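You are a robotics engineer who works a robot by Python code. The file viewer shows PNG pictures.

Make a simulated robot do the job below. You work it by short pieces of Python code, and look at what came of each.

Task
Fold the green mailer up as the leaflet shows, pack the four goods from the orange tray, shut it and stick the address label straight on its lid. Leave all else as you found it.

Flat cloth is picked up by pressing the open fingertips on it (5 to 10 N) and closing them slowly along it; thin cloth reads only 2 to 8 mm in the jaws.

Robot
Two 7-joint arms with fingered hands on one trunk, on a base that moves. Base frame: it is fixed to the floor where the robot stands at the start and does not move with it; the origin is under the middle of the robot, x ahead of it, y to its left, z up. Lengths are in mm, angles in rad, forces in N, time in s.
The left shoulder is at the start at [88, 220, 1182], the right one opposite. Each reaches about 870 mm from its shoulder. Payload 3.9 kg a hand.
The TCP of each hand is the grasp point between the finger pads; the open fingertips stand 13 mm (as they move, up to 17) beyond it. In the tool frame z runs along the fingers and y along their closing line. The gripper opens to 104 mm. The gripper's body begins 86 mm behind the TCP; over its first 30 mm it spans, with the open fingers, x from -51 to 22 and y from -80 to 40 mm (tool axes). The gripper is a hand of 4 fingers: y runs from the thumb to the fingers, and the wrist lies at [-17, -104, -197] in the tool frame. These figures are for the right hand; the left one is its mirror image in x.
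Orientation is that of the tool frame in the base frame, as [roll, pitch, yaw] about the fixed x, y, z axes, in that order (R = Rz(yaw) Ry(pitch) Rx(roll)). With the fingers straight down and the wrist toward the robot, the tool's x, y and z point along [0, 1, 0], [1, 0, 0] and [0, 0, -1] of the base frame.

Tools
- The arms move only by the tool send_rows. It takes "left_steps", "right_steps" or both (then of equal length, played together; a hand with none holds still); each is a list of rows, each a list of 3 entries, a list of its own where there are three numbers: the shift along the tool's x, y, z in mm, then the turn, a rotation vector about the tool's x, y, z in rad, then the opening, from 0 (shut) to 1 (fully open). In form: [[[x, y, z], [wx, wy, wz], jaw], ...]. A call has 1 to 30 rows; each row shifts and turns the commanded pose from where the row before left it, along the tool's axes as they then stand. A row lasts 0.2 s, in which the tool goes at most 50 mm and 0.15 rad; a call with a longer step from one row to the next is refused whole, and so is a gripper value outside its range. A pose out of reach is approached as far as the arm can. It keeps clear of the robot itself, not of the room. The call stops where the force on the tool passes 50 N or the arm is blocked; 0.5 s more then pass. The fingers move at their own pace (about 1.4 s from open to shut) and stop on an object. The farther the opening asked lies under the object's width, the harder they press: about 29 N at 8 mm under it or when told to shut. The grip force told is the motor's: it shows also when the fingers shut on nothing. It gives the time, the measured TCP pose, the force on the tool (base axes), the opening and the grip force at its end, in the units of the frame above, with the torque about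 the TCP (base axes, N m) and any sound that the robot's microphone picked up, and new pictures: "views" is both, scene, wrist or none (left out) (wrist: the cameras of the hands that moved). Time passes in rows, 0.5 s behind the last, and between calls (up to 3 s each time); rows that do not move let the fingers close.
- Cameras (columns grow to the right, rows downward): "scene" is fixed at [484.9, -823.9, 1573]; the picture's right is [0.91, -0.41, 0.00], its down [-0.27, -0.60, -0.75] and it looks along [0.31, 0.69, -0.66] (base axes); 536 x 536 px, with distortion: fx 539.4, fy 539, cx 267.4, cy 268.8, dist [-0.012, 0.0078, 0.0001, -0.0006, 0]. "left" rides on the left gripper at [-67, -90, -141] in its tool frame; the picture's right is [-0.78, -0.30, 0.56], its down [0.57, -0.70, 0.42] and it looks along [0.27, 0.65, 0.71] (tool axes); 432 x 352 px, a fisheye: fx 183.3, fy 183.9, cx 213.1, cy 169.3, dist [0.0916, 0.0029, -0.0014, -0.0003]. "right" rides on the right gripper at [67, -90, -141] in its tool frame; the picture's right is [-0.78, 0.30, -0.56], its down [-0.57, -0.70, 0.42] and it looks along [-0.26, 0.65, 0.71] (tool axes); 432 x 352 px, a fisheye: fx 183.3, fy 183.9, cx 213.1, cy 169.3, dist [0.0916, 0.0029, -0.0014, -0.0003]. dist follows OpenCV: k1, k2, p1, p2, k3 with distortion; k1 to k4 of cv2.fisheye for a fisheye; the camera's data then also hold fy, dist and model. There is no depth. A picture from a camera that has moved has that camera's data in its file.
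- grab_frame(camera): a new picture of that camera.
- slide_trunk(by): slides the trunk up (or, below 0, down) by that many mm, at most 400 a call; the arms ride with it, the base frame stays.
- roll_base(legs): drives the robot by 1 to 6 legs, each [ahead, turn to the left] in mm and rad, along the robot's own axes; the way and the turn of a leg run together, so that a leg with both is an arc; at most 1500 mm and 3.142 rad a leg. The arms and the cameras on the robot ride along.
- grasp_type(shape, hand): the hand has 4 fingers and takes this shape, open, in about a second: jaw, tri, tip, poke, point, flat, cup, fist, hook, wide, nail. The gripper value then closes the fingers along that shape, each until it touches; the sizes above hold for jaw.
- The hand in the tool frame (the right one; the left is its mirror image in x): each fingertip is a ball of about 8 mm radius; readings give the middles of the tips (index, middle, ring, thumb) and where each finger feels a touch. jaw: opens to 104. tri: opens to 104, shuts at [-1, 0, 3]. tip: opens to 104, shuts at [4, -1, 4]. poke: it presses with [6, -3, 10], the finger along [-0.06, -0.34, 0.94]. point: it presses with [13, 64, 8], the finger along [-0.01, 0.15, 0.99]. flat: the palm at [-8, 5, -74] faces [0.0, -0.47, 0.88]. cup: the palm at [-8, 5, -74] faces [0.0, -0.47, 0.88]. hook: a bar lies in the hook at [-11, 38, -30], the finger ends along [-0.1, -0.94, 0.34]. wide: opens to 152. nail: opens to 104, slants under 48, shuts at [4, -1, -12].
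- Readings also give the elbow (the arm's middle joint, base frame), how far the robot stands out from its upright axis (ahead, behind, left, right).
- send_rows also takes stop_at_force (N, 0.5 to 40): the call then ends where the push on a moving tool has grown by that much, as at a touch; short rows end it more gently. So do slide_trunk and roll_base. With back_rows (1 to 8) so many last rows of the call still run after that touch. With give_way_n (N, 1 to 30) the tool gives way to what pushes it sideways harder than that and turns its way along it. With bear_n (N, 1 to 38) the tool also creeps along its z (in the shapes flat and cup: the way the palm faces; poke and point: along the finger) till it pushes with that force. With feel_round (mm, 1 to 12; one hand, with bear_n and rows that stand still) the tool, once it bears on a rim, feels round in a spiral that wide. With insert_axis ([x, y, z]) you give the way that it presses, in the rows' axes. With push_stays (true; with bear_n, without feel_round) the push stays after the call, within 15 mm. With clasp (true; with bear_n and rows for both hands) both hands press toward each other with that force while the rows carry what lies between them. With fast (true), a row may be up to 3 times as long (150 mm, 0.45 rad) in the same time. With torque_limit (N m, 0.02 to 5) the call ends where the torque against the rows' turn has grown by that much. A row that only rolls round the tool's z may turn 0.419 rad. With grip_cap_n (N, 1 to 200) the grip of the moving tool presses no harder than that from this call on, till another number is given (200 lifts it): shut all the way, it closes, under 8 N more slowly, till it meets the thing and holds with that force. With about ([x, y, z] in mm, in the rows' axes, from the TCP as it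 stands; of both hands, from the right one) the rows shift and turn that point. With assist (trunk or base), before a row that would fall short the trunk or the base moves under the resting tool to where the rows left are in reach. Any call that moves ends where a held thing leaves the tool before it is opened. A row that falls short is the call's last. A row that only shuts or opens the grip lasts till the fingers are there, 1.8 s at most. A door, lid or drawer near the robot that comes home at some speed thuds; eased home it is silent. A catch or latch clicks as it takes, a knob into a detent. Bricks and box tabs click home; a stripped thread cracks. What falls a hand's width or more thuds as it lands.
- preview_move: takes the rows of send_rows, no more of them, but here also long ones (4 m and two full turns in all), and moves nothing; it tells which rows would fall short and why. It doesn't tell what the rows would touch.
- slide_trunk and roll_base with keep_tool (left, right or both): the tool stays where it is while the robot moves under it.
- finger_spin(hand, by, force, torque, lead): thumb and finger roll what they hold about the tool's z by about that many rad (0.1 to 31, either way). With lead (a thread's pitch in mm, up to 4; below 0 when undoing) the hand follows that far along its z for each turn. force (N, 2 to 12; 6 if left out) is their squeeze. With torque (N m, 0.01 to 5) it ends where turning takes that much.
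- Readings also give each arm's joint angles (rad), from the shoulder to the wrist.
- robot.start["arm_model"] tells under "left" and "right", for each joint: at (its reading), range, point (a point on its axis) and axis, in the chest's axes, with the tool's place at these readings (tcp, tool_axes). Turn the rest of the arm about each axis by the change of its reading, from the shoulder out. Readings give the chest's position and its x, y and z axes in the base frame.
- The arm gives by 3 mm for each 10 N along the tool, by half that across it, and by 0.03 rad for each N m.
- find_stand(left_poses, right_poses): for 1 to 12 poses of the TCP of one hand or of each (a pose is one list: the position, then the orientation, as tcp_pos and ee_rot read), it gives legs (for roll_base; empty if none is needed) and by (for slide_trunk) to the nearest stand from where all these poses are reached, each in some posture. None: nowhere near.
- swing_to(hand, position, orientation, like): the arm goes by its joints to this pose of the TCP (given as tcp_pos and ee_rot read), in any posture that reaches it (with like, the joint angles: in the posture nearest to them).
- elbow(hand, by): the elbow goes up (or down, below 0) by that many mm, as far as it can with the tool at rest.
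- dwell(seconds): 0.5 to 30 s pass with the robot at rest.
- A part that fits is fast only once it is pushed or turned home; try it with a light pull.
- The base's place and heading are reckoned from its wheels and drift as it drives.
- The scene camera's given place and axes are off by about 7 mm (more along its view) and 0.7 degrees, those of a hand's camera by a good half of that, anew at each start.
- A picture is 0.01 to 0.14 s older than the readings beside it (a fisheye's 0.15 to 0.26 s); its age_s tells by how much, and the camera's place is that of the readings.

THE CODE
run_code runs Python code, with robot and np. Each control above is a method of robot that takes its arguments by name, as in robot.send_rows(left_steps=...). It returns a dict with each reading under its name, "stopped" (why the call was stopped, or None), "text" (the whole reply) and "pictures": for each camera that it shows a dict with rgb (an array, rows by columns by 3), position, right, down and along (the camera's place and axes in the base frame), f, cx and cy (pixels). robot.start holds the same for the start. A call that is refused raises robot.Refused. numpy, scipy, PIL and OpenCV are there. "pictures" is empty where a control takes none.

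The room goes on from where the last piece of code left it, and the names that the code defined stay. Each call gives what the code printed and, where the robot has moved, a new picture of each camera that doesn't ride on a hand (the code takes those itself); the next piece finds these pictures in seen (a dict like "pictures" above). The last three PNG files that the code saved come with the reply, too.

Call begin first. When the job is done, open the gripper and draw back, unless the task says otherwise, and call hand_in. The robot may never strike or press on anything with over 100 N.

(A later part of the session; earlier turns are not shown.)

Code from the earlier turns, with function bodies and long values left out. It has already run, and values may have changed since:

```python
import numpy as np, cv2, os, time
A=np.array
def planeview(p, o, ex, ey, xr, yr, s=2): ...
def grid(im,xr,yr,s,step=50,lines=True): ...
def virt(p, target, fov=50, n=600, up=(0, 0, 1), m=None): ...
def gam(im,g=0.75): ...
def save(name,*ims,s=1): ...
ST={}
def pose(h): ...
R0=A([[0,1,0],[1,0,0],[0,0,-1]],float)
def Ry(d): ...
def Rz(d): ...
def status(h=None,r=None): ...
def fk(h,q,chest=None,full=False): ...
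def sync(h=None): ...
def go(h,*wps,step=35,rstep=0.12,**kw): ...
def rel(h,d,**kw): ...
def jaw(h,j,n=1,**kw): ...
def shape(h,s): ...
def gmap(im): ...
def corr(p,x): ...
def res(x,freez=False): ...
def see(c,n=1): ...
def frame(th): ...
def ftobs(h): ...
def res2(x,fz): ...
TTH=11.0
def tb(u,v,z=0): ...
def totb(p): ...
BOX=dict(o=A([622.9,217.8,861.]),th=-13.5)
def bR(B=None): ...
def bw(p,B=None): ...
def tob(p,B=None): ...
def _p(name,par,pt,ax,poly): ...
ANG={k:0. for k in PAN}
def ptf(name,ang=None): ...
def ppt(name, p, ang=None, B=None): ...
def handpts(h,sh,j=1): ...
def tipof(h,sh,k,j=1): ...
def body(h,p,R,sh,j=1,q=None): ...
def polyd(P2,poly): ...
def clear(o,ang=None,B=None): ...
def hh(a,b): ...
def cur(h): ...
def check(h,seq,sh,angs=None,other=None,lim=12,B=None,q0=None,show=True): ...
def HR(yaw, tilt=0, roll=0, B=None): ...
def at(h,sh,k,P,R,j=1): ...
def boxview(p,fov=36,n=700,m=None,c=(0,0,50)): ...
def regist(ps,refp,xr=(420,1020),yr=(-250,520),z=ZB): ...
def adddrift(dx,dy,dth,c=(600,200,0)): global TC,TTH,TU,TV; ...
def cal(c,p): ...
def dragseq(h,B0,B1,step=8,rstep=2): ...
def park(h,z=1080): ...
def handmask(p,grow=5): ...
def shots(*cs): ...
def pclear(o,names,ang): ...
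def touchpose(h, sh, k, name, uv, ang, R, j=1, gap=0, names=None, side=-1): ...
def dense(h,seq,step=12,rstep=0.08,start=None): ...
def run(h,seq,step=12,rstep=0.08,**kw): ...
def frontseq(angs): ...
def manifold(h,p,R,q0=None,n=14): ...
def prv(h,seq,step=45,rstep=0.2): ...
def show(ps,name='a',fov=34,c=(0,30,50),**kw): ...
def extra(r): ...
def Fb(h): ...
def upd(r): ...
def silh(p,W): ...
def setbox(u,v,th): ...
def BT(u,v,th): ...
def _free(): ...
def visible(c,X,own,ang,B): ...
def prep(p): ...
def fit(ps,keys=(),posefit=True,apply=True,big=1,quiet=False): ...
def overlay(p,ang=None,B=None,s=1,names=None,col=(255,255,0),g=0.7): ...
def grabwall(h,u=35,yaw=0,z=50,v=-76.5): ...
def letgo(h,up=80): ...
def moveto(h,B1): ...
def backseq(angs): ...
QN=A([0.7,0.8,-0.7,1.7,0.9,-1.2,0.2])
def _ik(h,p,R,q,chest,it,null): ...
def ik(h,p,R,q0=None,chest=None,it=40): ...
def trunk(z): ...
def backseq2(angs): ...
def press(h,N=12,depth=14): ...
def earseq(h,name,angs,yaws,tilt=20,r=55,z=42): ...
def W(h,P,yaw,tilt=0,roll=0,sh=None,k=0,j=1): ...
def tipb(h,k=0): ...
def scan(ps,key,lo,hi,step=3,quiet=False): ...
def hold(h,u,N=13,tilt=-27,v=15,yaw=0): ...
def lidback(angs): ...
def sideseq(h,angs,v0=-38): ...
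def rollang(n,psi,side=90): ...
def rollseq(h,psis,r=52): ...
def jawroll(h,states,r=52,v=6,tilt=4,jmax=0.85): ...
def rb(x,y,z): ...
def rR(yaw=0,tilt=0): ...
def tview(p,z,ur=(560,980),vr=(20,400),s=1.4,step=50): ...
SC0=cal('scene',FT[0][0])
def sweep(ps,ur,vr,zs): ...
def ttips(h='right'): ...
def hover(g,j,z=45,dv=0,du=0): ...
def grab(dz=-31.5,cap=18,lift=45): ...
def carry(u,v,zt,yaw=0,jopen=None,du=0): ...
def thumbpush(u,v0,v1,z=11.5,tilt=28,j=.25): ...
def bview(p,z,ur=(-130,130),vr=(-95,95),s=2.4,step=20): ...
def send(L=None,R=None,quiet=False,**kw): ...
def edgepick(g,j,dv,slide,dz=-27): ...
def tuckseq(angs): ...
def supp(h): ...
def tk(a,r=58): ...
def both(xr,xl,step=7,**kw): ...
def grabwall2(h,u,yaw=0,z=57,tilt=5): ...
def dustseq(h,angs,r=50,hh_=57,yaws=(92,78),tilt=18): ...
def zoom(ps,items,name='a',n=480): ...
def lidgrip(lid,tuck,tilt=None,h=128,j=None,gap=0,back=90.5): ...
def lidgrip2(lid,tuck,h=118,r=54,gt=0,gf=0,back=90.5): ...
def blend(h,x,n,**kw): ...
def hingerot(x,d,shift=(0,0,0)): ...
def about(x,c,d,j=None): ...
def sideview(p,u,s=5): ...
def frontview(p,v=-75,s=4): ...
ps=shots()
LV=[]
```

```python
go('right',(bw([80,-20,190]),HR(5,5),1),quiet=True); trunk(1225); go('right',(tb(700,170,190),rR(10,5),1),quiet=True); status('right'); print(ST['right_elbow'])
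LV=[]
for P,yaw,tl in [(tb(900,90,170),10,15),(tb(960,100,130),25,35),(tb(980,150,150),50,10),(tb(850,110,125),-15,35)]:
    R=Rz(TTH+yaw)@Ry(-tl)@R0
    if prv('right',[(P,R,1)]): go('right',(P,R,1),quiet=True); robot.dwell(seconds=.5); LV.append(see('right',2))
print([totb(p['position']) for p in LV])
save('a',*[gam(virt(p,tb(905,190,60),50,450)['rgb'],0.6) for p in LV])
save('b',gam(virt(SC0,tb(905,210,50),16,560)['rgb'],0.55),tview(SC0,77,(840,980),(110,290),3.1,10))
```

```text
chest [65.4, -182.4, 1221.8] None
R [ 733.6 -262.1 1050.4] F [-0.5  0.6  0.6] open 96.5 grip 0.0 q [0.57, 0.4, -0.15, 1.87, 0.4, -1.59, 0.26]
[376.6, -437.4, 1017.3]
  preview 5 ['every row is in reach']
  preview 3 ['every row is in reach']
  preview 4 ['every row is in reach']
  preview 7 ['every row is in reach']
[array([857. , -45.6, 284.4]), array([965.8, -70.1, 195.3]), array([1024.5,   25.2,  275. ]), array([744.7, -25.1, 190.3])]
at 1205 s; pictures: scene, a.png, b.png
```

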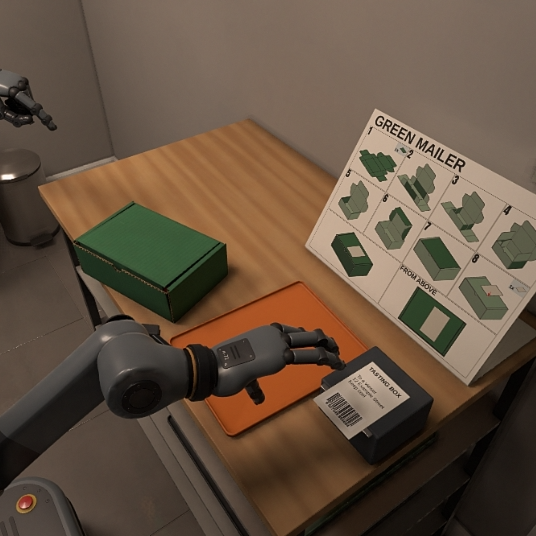

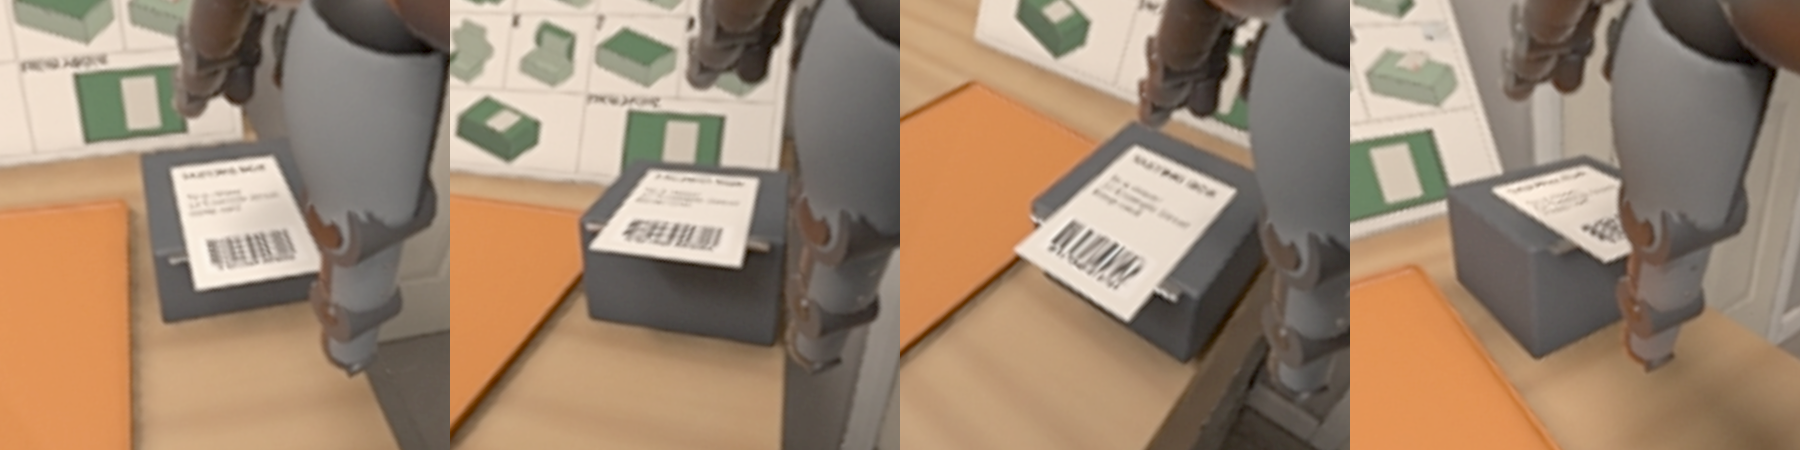

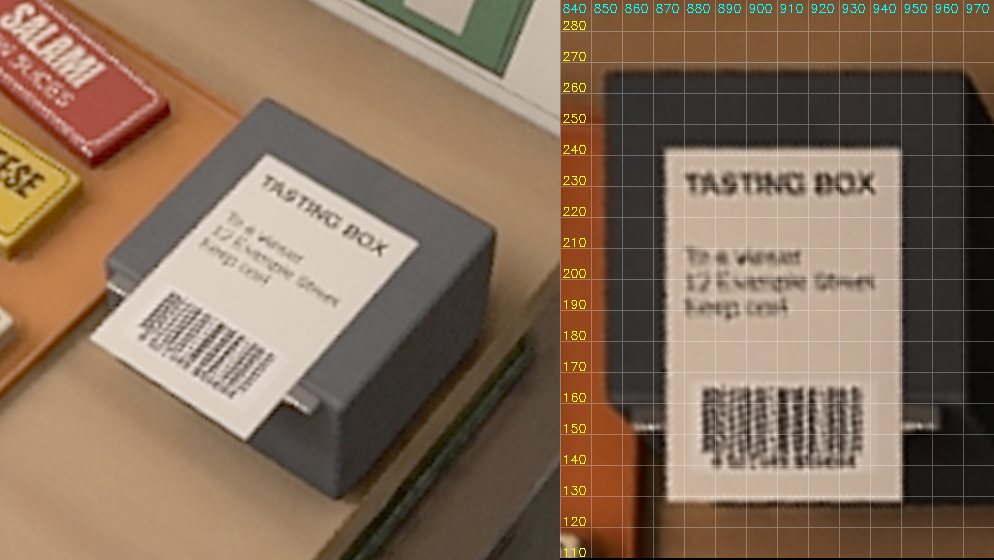

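```python
vs=[SC0,LV[1],LV[2]]
print('front',sweep(vs,(878,946),(124,168),np.arange(70,85,.25)),'back',sweep(vs,(870,954),(205,248),np.arange(70,85,.25)))
im=np.hstack([tview(p,76.5,(860,970),(115,255),3.6,10) for p in vs]); save('a',im)
go('right',(tb(700,100,170),rR(20,10),1),quiet=True); shape('right','flat')
ps=shots('scene','right'); fit(ps,['lid'])
sq=[W('right',[20,-115,130],12,-10,k=1),W('right',[0,-112,38],8,-10,k=1),W('right',[0,-95,38],8,-10,k=1)]
check('right',dense('right',sq,15),'flat',lim=25)
end=W('right',[0,0,38],8,-10,k=1)
if prv('right',sq+[end]):
    run('right',sq,step=20,quiet=True); r=run('right',[end],step=5,stop_at_force=8,quiet=True); print(Fb('right'))
    rel('right',bR()@A([0,-30,5]),step=10,quiet=True); rel('right',bR()@A([30,-10,130]),quiet=True)
    BOX['o']=bw([0,85,0]); ps=shots('scene','right'); fit(ps,['lid','front']); show(ps,'b',fov=24)
```

```text
front (np.float64(73.25), 0.82) back (np.float64(74.5), 0.9)
fit: table uv [435.6  90. ] th 20.7 {'lid': 88.3}
right ik 10.2 margin (0.03, 2) | front 7 mid@26, tuck 12 mid@26, OTHER 298 thumb-idx@26
  preview 13 ['right hand would fall short: row 6 (row 6: joint 4, 6 at its end (1 is at the shoulder); short by 11.0 mm and 0.017 rad; another posture of the arm reaches the last pose; with assist the robot looks for a place from which the rows']
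at 1211 s; pictures: scene, a.png
```

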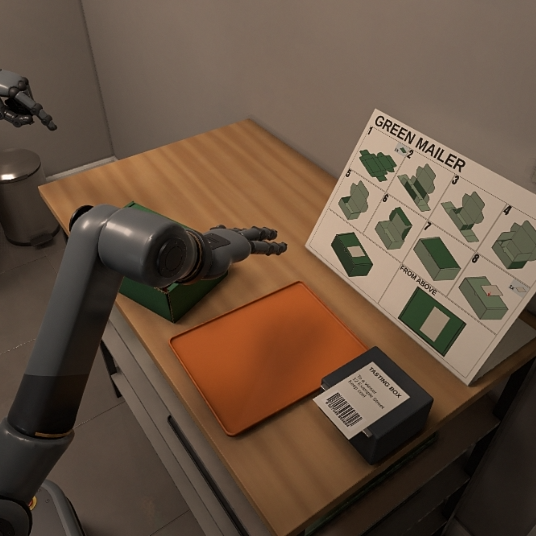

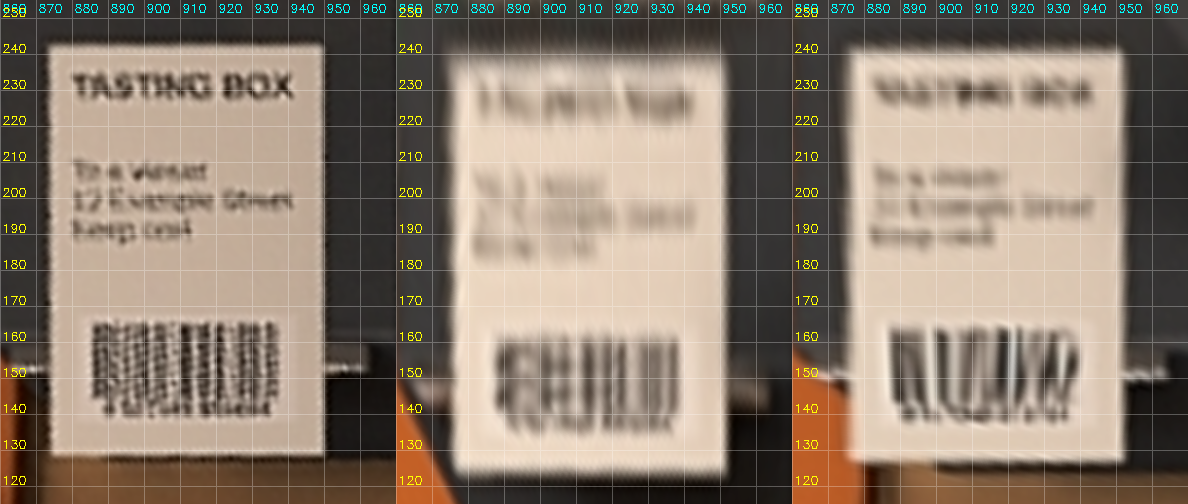

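```python
sq=[W('right',[165,-90,90],20,-8,k=1),W('right',[120,-112,42],20,-8,k=1),W('right',[0,-108,38],10,-8,k=1),W('right',[0,-95,38],8,-8,k=1)]
check('right',dense('right',sq,15),'flat',lim=25)
end=W('right',[0,0,38],8,-8,k=1)
if prv('right',sq+[end]):
    run('right',sq,step=20,quiet=True); r=run('right',[end],step=5,stop_at_force=8,quiet=True); print(Fb('right'))
    rel('right',bR()@A([0,-25,5]),step=10,quiet=True); rel('right',bR()@A([60,0,100]),quiet=True)
    BOX['o']=bw([0,85,0]); ps=shots('scene','right'); fit(ps,['lid','front']); show(ps,'b',fov=24)
```

```text
right ik 0.3 margin (0.04, 4) | front 7 mid@25, tuck 12 mid@25, feR 22 mid@13, sideR 23 mid@13, OTHER 300 thumb-idx@25
  preview 14 ['every row is in reach']
[-0.3 -1.1  0.2]
fit: table uv [399.4 181.2] th 22.7 {'lid': 91.6, 'front': 85.6}
at 1222 s; pictures: scene, b.png
```

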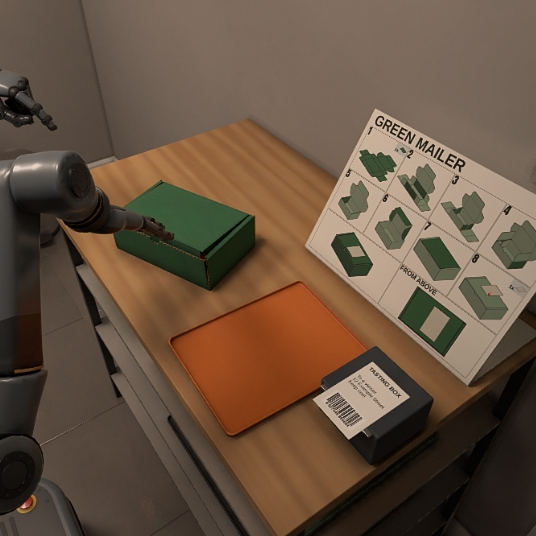

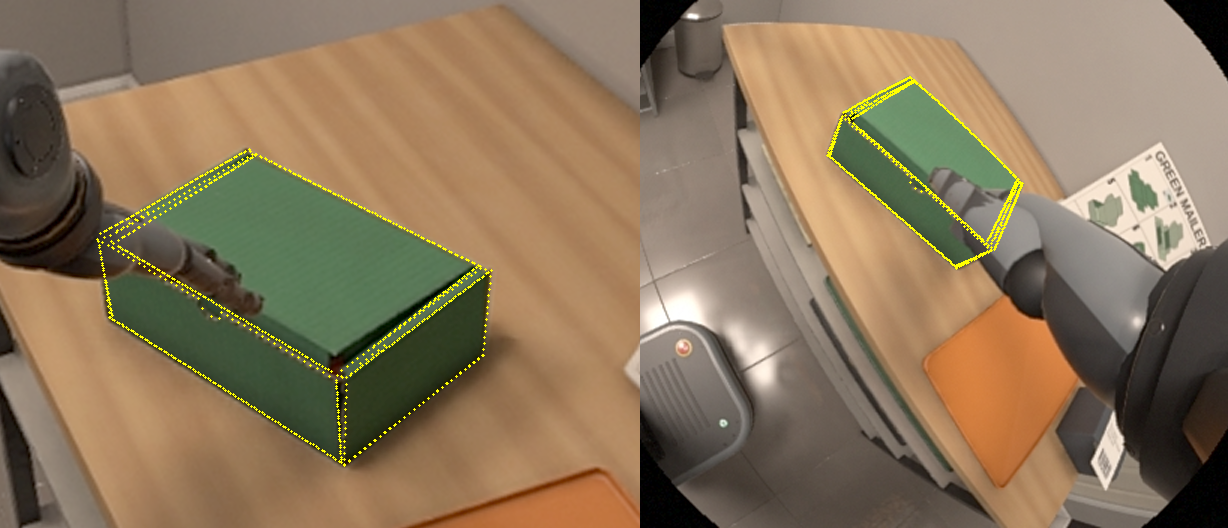

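```python
ANG['lid']=86
go('left',(bw([-215,40,75]),HR(-100,25)),quiet=True)
def lidpic():
    ps=shots('left','scene'); return ps,np.hstack([sideview(ps[0],-108,4),sideview(ps[1],108,4)])
ps,i1=lidpic(); t0=ST['t']; robot.dwell(seconds=30); ps,i2=lidpic(); print(tob(ps[0]['position']),t0,ST['t'])
save('a',np.vstack([i1,i2]))
```

```text
[-365.     1.7  165.9] 1224.4 1224.4
at 1255 s; pictures: scene, a.png
```

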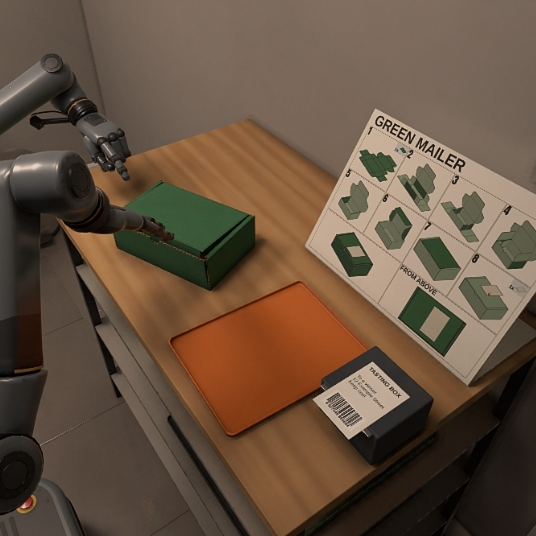

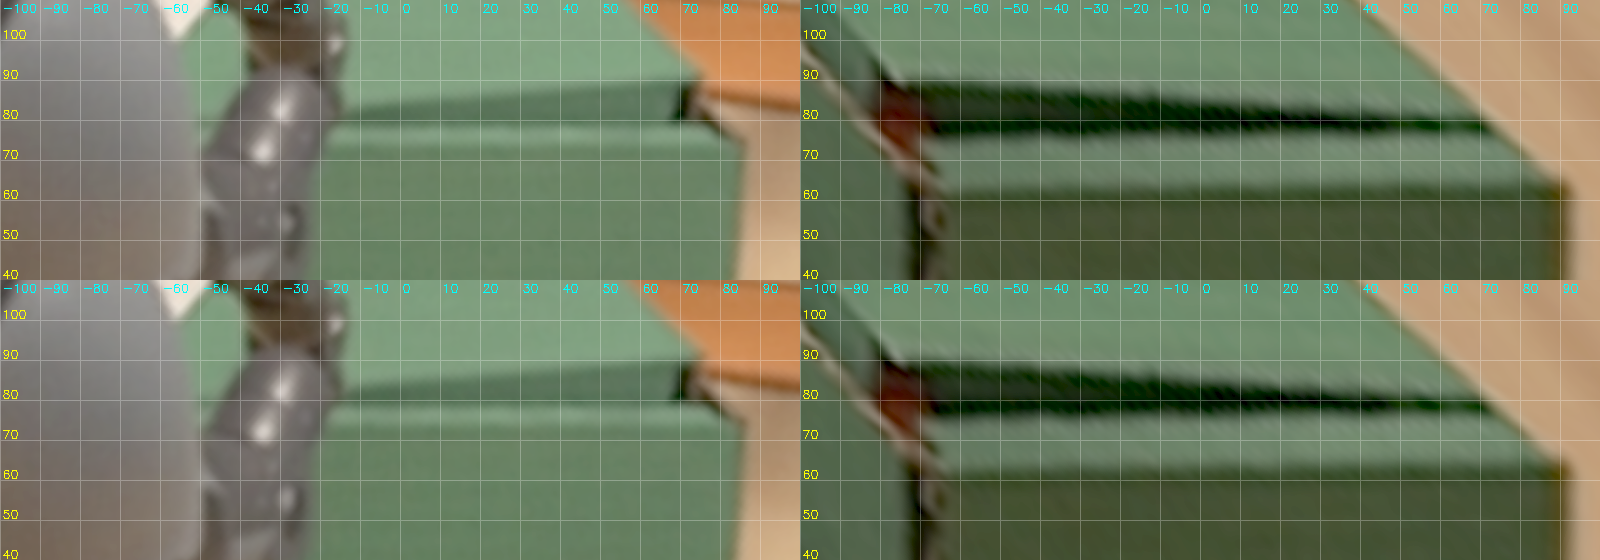

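```python
MOVING=['left','right']
def presslid(h,u,v,yaw,tilt=5,N=5,sh='point',k=0,z0=115):
    run(h,[W(h,[u,v,z0+20],yaw,tilt,k=k),W(h,[u,v,z0-12],yaw,tilt,k=k)],step=20,quiet=True)
    r=rel(h,[0,0,-26],step=1.5,stop_at_force=N,quiet=True); print('  pressed at',tipb(h,k),Fb(h)); robot.dwell(seconds=1)
    rel(h,[0,0,35],step=4,quiet=True)
go('right',(tb(740,80,190),rR(10,20)),quiet=True); shape('right','tri')
rel('left',[0,0,70],quiet=True); presslid('left',-40,-55,-45,N=6)
go('left',(bw([-215,-20,130]),HR(-90,25)),quiet=True)
ps,i1=lidpic(); save('a',i1)
RL=Rz(TTH)@Ry(-75)@R0
def lab(v,z=74.3,j=.3): return (tb(913.5,v,z)-RL@A([0,0,3.8]),RL,j)
for cz in (1225,1150,1080):
    ch=(A([*ST['chest position'][:2],cz]),A(ST['chest axes']).T)
    for x in (lab(90),lab(138.5),(bw([19,-47,104]),HR(0,75))):
        q,e,er=ik('right',x[0],x[1],QN,ch); print(cz,np.round(q,2).tolist(),round(e),totb(fk('right',q,ch,True)[2][3]))
b=body('right',*lab(138.5)[:2],'tri',.3); print(clear(b)['table'])
```

```text
STOP: stopped in row 18 (left hand): the force on the tool changed by as much as was asked; the commanded pose now lies on the row's line, as far along as the tool got
  pressed at [-41.0, -58.0, 82.0] [0.1 0.1 1.7]
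1225 [-0.13, 0.05, 0.62, 1.74, 2.18, -0.7, -1.9] 0 [ 738.  -420.8   76.7]
1225 [-0.01, 0.11, 0.59, 1.6, 2.19, -0.66, -1.95] 0 [ 754.1 -381.9   79.2]
1225 [0.03, -0.07, -0.57, 1.61, 0.43, 0.32, -0.52] 0 [ 670.2 -370.    78.6]
1150 [-0.15, 0.05, 0.59, 1.99, 1.91, -0.57, -1.56] 0 [ 737.6 -424.9    2. ]
1150 [-0.03, 0.12, 0.55, 1.85, 1.92, -0.51, -1.6] 0 [ 757.  -388.4    4.4]
1150 [-0.01, -0.21, -0.51, 1.77, 0.2, 0.1, -0.41] 0 [ 633.4 -379.6    9.7]
1080 [-0.15, 0.13, 0.53, 2.15, 1.59, -0.45, -1.17] 0 [ 757.4 -424.6  -65.2]
1080 [-0.05, 0.23, 0.46, 2.02, 1.59, -0.35, -1.17] 0 [ 785.4 -392.5  -59.3]
1080 [0.02, -0.3, -0.5, 1.87, -0.03, -0.06, -0.25] 0 [ 607.4 -370.8  -51.3]
(np.float64(16.733328396164723), 'flange')
at 1273 s; pictures: scene, a.png
```

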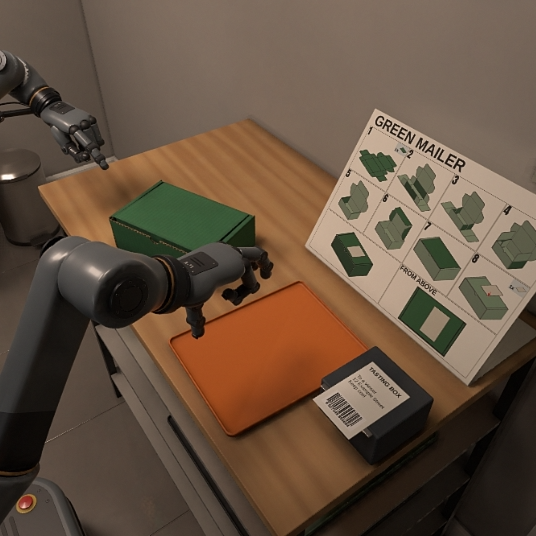

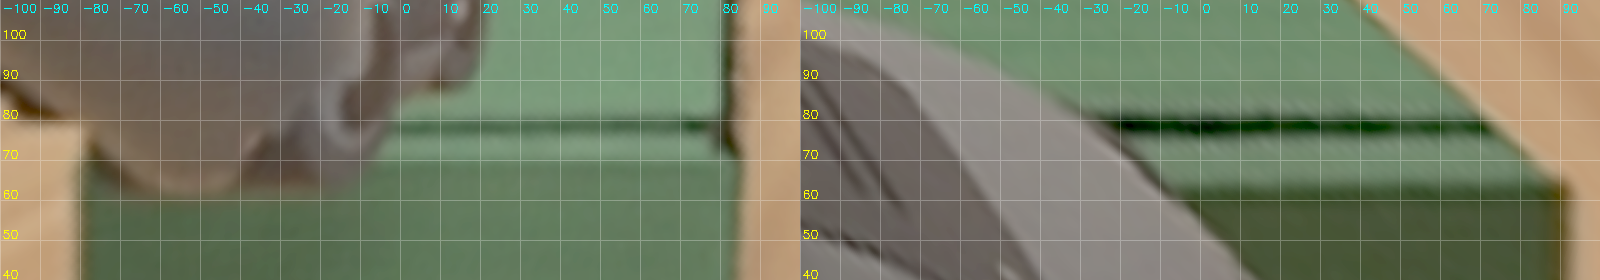

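```python
ANG['lid']=89.3
jaw('right',.3,quiet=True)
sq=[(tb(860,90,170),Rz(TTH+5)@Ry(-45)@R0,.3),(lab(85,120)[0],RL,.3),lab(95)]
check('right',dense('right',sq+[lab(138.5)],15),'tri',lim=25)
pl=(bw([19,-47,104]),HR(0,75),.3)
if prv('right',sq+[lab(138.5)]):
    run('right',sq,step=20,rstep=.08); status('right'); print(ST['right_elbow'],ttips())
    prv('right',[lab(138.5),lab(130,140),(bw([150,-70,150]),HR(-8,75),.3),(pl[0]+[0,0,40],pl[1],.3),pl])
    robot.dwell(seconds=.5); p=see('right'); PLAB=p; S=see('scene')
    save('a',gam(virt(p,tb(913,140,74),60,520)['rgb'],0.7),gam(virt(S,tb(913,130,74),22,520)['rgb'],0.6))
```

```text
right ik 0.2 margin (0.17, 4) | table 17 flange@22, OTHER 457 idx2-idx@0
  preview 9 ['every row is in reach']
R [ 703.6 -487.6  936.3] F [ 0.8 -0.2  0.7] open 29.1 grip 0.1 q [-0.25, 0.84, -0.25, 1.72, 1.02, 0.72, -0.28]
[174.1, -599.8, 1029.0] [[905.2, 102.9, 97.4], [925.9, 103.0, 98.7], [944.4, 39.4, 84.1], [915.9, 90.5, 51.3]]
  preview 15 ['every row is in reach']
at 1279 s; pictures: scene, a.png
```

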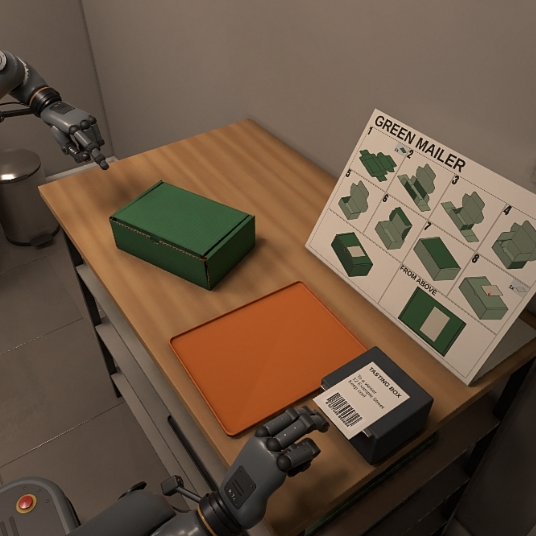

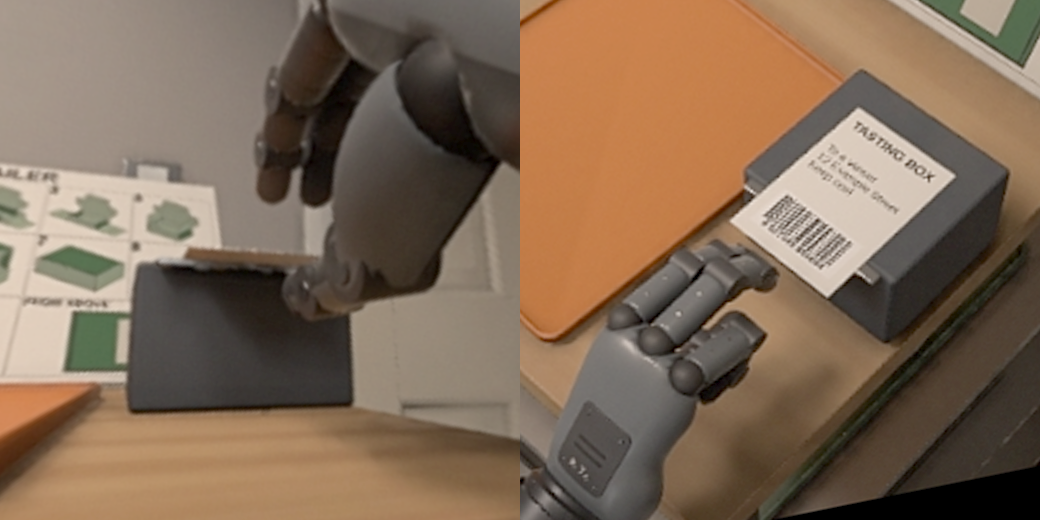

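```python
import inspect
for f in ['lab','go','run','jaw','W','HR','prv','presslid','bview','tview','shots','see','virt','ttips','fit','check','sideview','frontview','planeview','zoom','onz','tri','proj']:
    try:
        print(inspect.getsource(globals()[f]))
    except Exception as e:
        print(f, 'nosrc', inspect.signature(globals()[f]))
status()
ps=shots()
save('a',ps['scene']['rgb'] if isinstance(ps,dict) else ps[0]['rgb'])
print(type(ps))
```

```text
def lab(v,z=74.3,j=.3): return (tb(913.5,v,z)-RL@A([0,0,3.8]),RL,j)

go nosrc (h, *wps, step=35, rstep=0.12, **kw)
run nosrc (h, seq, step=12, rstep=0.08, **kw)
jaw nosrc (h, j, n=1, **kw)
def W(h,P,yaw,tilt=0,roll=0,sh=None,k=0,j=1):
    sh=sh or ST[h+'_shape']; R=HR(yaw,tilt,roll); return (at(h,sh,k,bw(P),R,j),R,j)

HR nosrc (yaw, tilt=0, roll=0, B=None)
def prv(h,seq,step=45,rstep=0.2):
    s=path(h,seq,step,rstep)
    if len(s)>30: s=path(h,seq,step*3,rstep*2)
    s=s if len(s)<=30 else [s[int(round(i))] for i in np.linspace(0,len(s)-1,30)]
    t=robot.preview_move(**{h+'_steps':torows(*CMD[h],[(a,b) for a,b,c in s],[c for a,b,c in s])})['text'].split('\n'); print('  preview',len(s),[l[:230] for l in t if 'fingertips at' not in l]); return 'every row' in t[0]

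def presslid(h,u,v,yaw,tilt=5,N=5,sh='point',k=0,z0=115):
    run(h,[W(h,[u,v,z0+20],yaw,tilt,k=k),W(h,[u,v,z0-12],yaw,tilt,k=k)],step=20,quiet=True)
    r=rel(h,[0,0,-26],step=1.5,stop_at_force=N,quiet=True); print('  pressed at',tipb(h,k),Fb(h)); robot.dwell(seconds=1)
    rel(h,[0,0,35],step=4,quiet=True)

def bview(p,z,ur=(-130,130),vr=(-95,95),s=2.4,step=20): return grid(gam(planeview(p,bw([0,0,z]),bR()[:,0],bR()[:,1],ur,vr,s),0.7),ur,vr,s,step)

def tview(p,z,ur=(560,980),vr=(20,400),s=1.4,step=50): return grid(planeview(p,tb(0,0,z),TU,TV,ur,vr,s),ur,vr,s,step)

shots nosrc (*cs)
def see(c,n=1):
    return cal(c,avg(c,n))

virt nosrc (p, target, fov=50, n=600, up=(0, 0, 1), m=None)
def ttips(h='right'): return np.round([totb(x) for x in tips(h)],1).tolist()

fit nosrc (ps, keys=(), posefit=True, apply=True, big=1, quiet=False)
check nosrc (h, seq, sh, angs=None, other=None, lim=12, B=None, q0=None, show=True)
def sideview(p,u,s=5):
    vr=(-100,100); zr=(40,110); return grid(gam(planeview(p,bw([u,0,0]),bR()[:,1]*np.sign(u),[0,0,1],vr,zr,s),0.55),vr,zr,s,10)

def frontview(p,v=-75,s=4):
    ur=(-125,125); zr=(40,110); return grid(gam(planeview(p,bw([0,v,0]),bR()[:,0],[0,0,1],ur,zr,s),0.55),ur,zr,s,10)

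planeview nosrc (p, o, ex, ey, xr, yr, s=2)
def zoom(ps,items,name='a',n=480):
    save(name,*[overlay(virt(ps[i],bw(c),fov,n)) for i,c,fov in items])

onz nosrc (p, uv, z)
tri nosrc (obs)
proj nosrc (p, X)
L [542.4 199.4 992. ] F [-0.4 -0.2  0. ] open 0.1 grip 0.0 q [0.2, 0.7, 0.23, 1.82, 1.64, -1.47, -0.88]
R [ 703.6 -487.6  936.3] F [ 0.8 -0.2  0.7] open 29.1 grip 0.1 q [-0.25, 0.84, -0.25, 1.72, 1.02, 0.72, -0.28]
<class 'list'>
at 1280 s; pictures: scene, a.png
```

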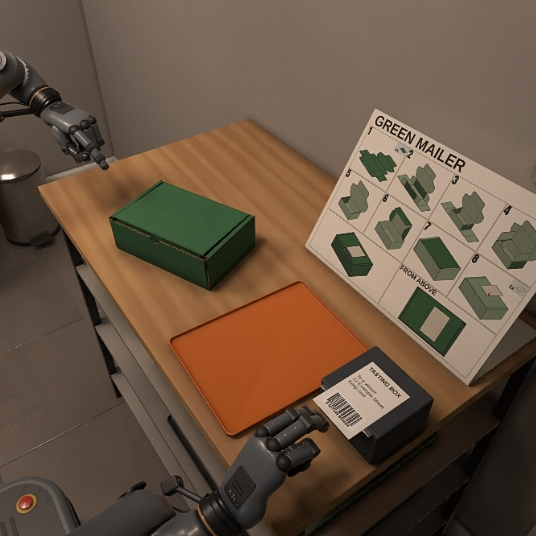

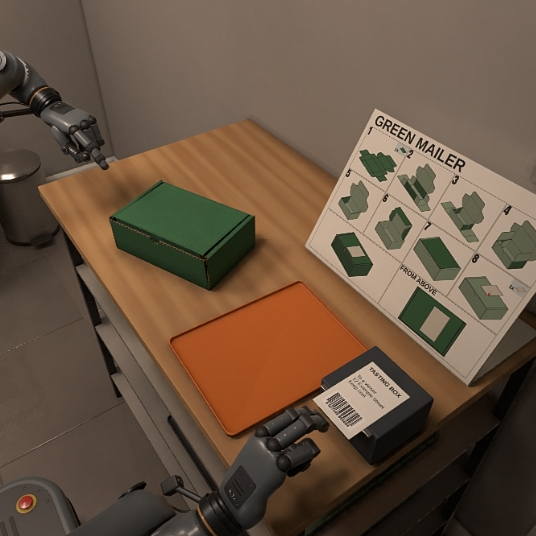

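```python
import cv2
p=see('scene',8)
im=p['rgb']
c=im[215:365,320:536]
c=cv2.resize(np.asarray(c,dtype=np.uint8),None,fx=5,fy=5,interpolation=cv2.INTER_CUBIC)
save('a',c)
pr=see('right',3)
save('b',cv2.resize(np.asarray(pr['rgb'],dtype=np.uint8),None,fx=2,fy=2,interpolation=cv2.INTER_CUBIC))
print(ttips(), BOX, ANG)
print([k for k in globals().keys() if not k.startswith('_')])
```

```text
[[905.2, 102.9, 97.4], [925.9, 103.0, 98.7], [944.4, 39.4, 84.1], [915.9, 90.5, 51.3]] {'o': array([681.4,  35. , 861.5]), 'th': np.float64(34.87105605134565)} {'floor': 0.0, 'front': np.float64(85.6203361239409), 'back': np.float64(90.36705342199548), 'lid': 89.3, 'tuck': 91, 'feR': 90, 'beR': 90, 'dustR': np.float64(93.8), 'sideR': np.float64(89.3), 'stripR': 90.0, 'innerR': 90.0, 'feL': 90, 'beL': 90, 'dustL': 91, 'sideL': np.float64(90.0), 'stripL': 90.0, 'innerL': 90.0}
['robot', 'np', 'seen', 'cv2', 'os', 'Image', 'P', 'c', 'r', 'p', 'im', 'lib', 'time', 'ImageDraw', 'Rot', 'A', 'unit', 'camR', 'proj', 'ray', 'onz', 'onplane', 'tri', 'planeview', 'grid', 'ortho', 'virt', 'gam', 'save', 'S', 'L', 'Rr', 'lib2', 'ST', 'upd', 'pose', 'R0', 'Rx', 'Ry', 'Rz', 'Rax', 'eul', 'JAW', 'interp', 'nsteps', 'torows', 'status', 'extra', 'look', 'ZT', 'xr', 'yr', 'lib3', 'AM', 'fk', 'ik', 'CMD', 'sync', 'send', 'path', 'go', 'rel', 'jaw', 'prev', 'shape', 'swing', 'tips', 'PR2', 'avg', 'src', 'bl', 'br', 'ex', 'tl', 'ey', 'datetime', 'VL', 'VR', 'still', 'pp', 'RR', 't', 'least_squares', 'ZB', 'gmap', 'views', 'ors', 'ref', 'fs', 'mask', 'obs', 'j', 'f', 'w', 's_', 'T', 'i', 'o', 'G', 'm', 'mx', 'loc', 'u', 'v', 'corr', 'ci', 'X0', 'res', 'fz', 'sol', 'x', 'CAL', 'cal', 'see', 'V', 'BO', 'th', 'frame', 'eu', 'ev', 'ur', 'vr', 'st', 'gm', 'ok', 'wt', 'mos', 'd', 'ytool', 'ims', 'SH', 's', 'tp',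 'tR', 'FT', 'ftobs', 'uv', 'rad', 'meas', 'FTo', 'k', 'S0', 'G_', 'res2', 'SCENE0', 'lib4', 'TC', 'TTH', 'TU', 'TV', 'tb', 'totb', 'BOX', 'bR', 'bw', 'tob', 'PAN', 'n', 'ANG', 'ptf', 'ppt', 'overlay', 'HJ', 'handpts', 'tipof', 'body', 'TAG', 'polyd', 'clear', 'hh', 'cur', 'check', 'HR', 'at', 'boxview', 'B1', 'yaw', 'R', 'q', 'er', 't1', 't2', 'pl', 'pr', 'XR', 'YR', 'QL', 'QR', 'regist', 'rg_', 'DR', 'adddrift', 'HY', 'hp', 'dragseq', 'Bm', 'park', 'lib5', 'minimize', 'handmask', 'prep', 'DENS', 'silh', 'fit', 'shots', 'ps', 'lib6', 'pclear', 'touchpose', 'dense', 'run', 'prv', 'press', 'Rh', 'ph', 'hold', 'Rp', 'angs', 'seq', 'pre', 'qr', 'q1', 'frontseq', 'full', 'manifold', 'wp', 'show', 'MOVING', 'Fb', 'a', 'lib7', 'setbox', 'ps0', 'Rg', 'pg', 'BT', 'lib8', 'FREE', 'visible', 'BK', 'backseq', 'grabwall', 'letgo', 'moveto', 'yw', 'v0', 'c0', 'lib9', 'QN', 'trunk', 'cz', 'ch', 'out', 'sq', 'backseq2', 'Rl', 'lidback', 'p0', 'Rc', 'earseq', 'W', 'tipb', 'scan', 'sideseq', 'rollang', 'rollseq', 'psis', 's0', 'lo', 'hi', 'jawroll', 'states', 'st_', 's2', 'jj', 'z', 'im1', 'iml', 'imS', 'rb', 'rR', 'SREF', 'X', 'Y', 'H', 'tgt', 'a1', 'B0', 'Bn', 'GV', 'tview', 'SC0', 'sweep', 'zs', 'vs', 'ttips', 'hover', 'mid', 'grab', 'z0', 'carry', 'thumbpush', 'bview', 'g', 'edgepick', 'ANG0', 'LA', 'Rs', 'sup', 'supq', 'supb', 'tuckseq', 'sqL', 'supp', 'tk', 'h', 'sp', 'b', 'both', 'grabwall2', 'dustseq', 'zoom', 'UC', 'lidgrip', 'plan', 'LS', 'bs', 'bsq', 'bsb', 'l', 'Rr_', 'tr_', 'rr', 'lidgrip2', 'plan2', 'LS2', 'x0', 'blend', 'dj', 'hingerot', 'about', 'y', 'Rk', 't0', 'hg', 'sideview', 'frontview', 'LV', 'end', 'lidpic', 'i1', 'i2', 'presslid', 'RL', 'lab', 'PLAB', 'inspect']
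at 1280 s; pictures: a.png, b.png
```

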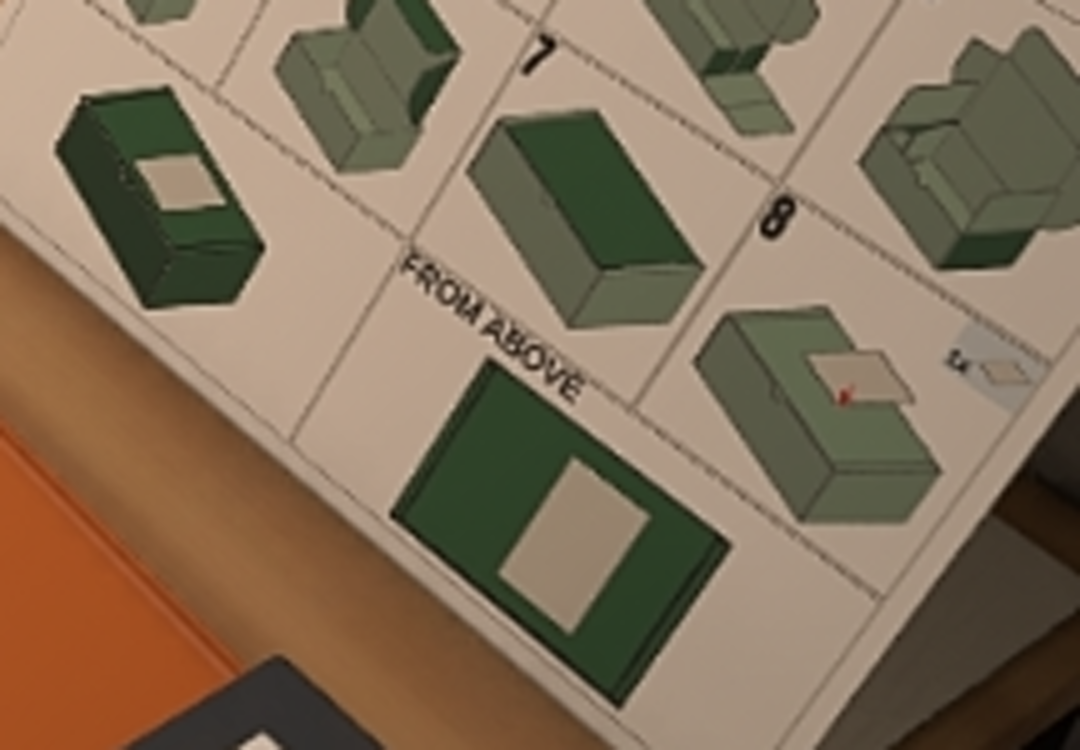

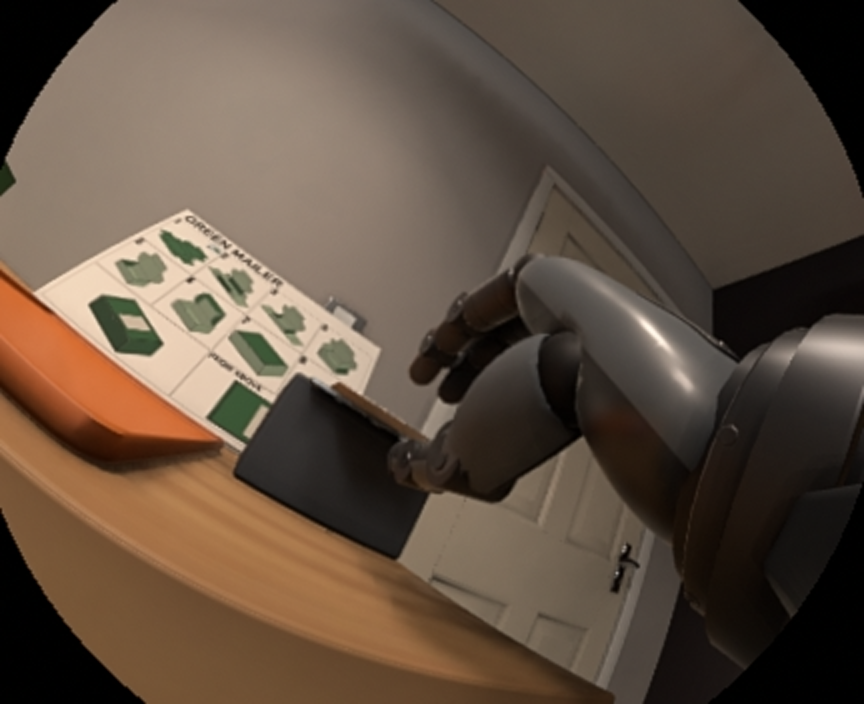

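```python
def lab(v,z=74.3,j=.3,u=912.0): return (tb(u,v,z)-RL@A([0,0,3.8]),RL,j)
r=run('right',[lab(138.5)],step=4,stop_at_force=4)
print(ttips())
ps=shots('scene','right')
save('a',gam(virt(ps[0],tb(913,140,74),16,600)['rgb'],0.8) if isinstance(virt(ps[0],tb(913,140,74),16,600),dict) else virt(ps[0],tb(913,140,74),16,600), gam(virt(ps[1],tb(913,140,74),50,600)['rgb'],0.7))
```

```text
[[902.4, 144.4, 95.5], [923.1, 144.5, 96.5], [941.6, 80.8, 82.0], [912.5, 131.8, 49.3]]
at 1283 s; pictures: scene, a.png
```

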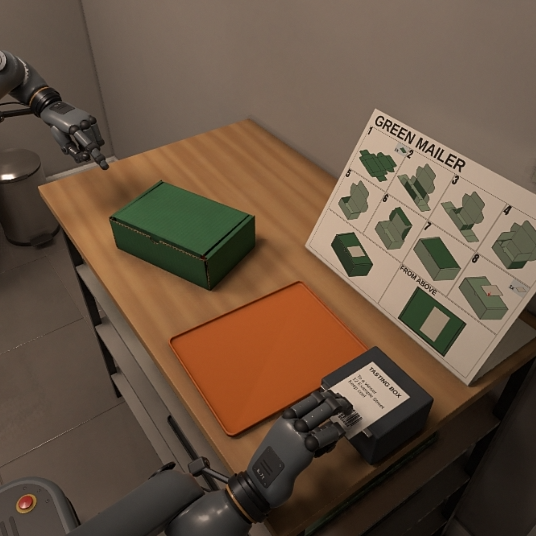

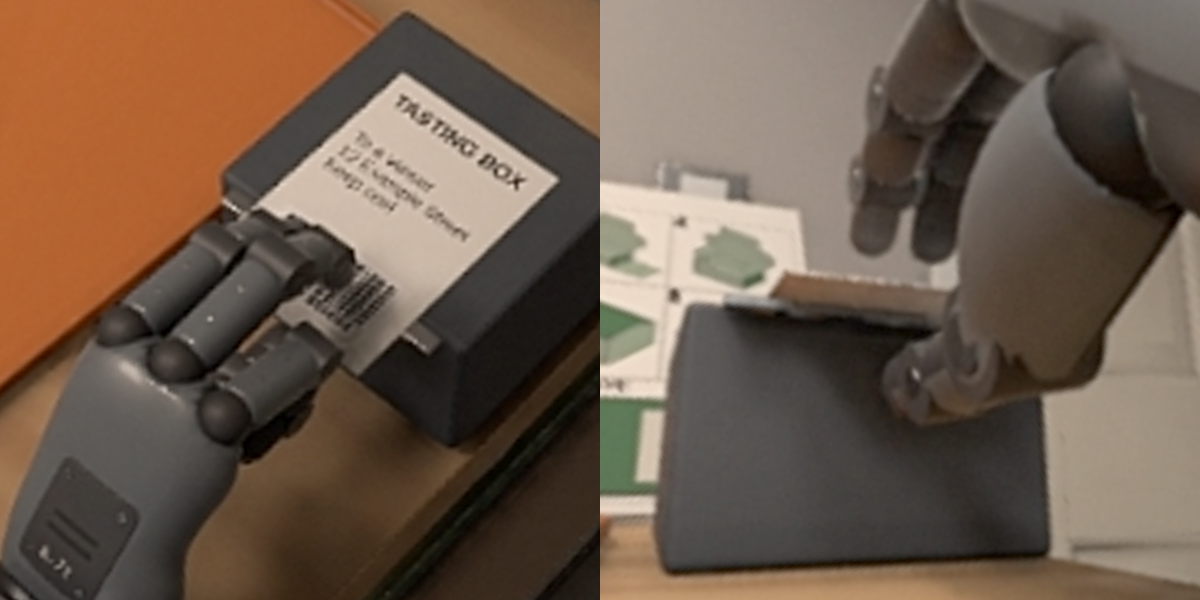

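```python
r=run('right',[lab(139.5,75.6,.3)],step=2)
r=run('right',[lab(139.5,75.6,.1)],step=2)
robot.dwell(seconds=0.6)
print(ttips())
ps=shots('scene','right'); see('right'); ps[1]=see('right',3)
save('a',gam(virt(ps[0],tb(913,140,74),16,600)['rgb'],0.8), gam(virt(ps[1],tb(913,140,74),35,600)['rgb'],0.7))
print(r['text'][:1500])
```

```text
>> left_mean force: [0.28, -0.04, 0.03] | right_mean force: [0.18, 0.32, -0.23]
[[904.4, 141.7, 87.3], [923.9, 141.7, 86.2], [942.5, 81.9, 83.8], [912.4, 134.7, 63.5]]
t: 1284.9
left_tcp_pos: [542.2, 199.5, 992.1]
left_ee_rot: [2.714, 0.007, 0.611]
left_contact_force: [-0.3, 0.6, 0.5]
left_mean force: [0.28, -0.04, 0.03]
left_wrist_torque: [0.0, 0.01, -0.03]
left_opening: 0.1
left_grip_force: 0.1
left_shape: point
left_fingertips: [[-13.4, 63.0, -0.3], [11.1, -7.3, -56.0], [30.3, -10.3, -62.2], [-18.8, 30.2, -26.7]]
left_joint angles: [0.197, 0.7, 0.229, 1.817, 1.641, -1.468, -0.885]
left_elbow: [136.5, 251.0, 1017.6]
right_tcp_pos: [744.6, -476.6, 936.1]
right_ee_rot: [1.837, -0.006, 1.786]
right_contact_force: [-0.1, 0.4, 0.6]
right_mean force: [0.18, 0.32, -0.23]
right_wrist_torque: [0.01, 0.02, 0.0]
right_opening: 10.4
right_grip_force: 0.1
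right_shape: tri
right_fingertips: [[8.5, 12.5, 3.4], [-11.0, 11.5, 3.6], [-29.5, -6.5, -53.6], [0.3, -12.3, 2.8]]
right_joint angles: [-0.106, 0.801, -0.283, 1.613, 1.023, 0.677, -0.276]
right_elbow: [208.1, -588.0, 1016.8]
right joints allow a turn about the tool's z of: [1.92, -2.793]
trunk travel left (down, up): [-677.0, 263.0]
robot x, y, heading: [58.3, -182.1, 0.195]
stands out: [631.0, 238.0, 502.0, 499.0]
chest position: [62.3, -183.2, 1224.9]
chest axes: [[0.9818, 0.1898, -0.0001], [-0.1898, 0.9818, 0.0], [0.0001, 0.0, 1.0]]
at 1286 s; pictures: scene, a.png
```

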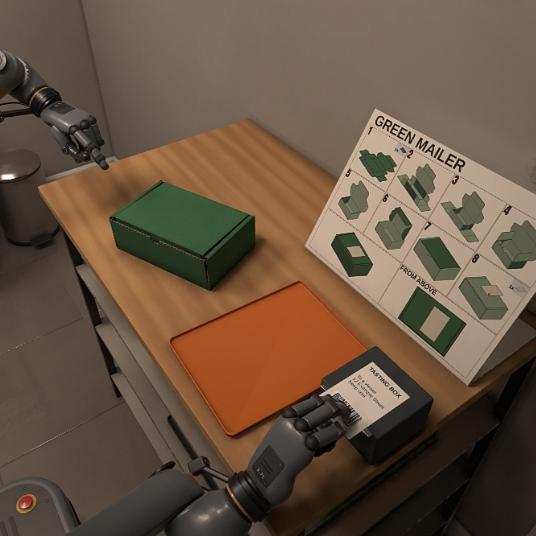

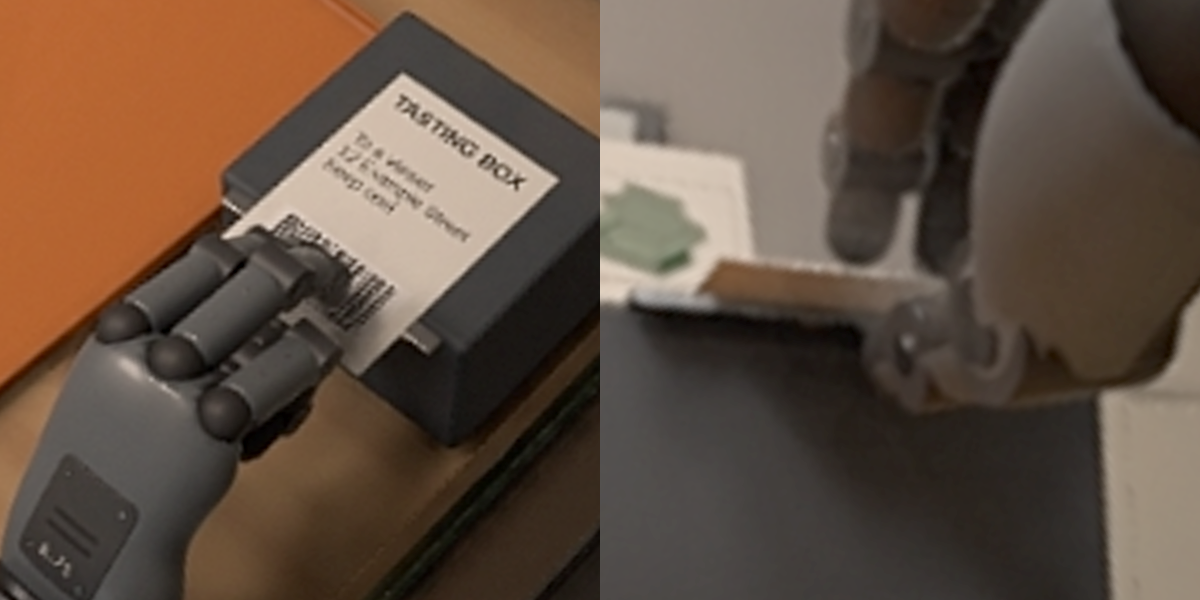

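```python
r=run('right',[lab(142,75.4,.1)],step=1,stop_at_force=2.5)
r=jaw('right',0.0,n=3,grip_cap_n=10)
print(ttips())
print(r['text'][:1500])
ps=shots('scene','right'); ps[1]=see('right',3)
save('a',gam(virt(ps[0],tb(913,160,74),16,600)['rgb'],0.8), gam(virt(ps[1],tb(913,140,74),35,600)['rgb'],0.7))
```

```text
>> left_mean force: [-0.12, 0.01, 0.13] | right_mean force: [0.17, 0.01, 0.46] | right_touch: [[6.6, 0.2, 4.9], [-11.1, -0.5, 4.3], -, [-0.1, -1.3, 0.7]]
[[905.6, 144.0, 81.5], [922.7, 142.2, 81.4], [941.9, 76.6, 85.7], [912.8, 138.4, 68.8]]
t: 1288.7
left_tcp_pos: [542.2, 199.5, 992.1]
left_ee_rot: [2.714, 0.007, 0.611]
left_contact_force: [0.6, 0.4, 0.0]
left_mean force: [-0.12, 0.01, 0.13]
left_wrist_torque: [-0.03, -0.01, 0.02]
left_opening: 0.1
left_grip_force: 0.2
left_shape: point
left_fingertips: [[-13.4, 63.0, -0.3], [11.1, -7.3, -56.0], [30.3, -10.3, -62.2], [-18.8, 30.2, -26.7]]
left_joint angles: [0.197, 0.7, 0.229, 1.817, 1.641, -1.468, -0.885]
left_elbow: [136.5, 251.0, 1017.6]
right_tcp_pos: [747.4, -475.4, 936.6]
right_ee_rot: [1.833, -0.006, 1.786]
right_contact_force: [-0.7, 0.1, -0.3]
right_mean force: [0.17, 0.01, 0.46]
right_wrist_torque: [-0.03, -0.05, 0.01]
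right_opening: 0.4
right_grip_force: 10.4
right_shape: tri
right_fingertips: [[6.6, 6.2, 4.4], [-10.5, 5.7, 2.6], [-29.4, -7.0, -62.0], [-0.6, -7.5, 2.2]]
right_touch: [[6.6, 0.2, 4.9], [-11.1, -0.5, 4.3], -, [-0.1, -1.3, 0.7]]
right_joint angles: [-0.096, 0.798, -0.288, 1.602, 1.021, 0.677, -0.274]
right_elbow: [215.0, -587.5, 1012.9]
right joints allow a turn about the tool's z of: [1.92, -2.967]
trunk travel left (down, up): [-677.0, 263.0]
robot x, y, heading: [58.3, -182.1, 0.195]
stands out: [632.0, 238.0, 502.0, 498.0]
chest position: [62.3, -183.1, 1224.9]
chest axes: [[0.9818, 0.1898, 0.0], [-0.1898, 0.9818, -0.0001], [0.0, 0.0001, 1.0]]
at 1289 s; pictures: scene, a.png
```

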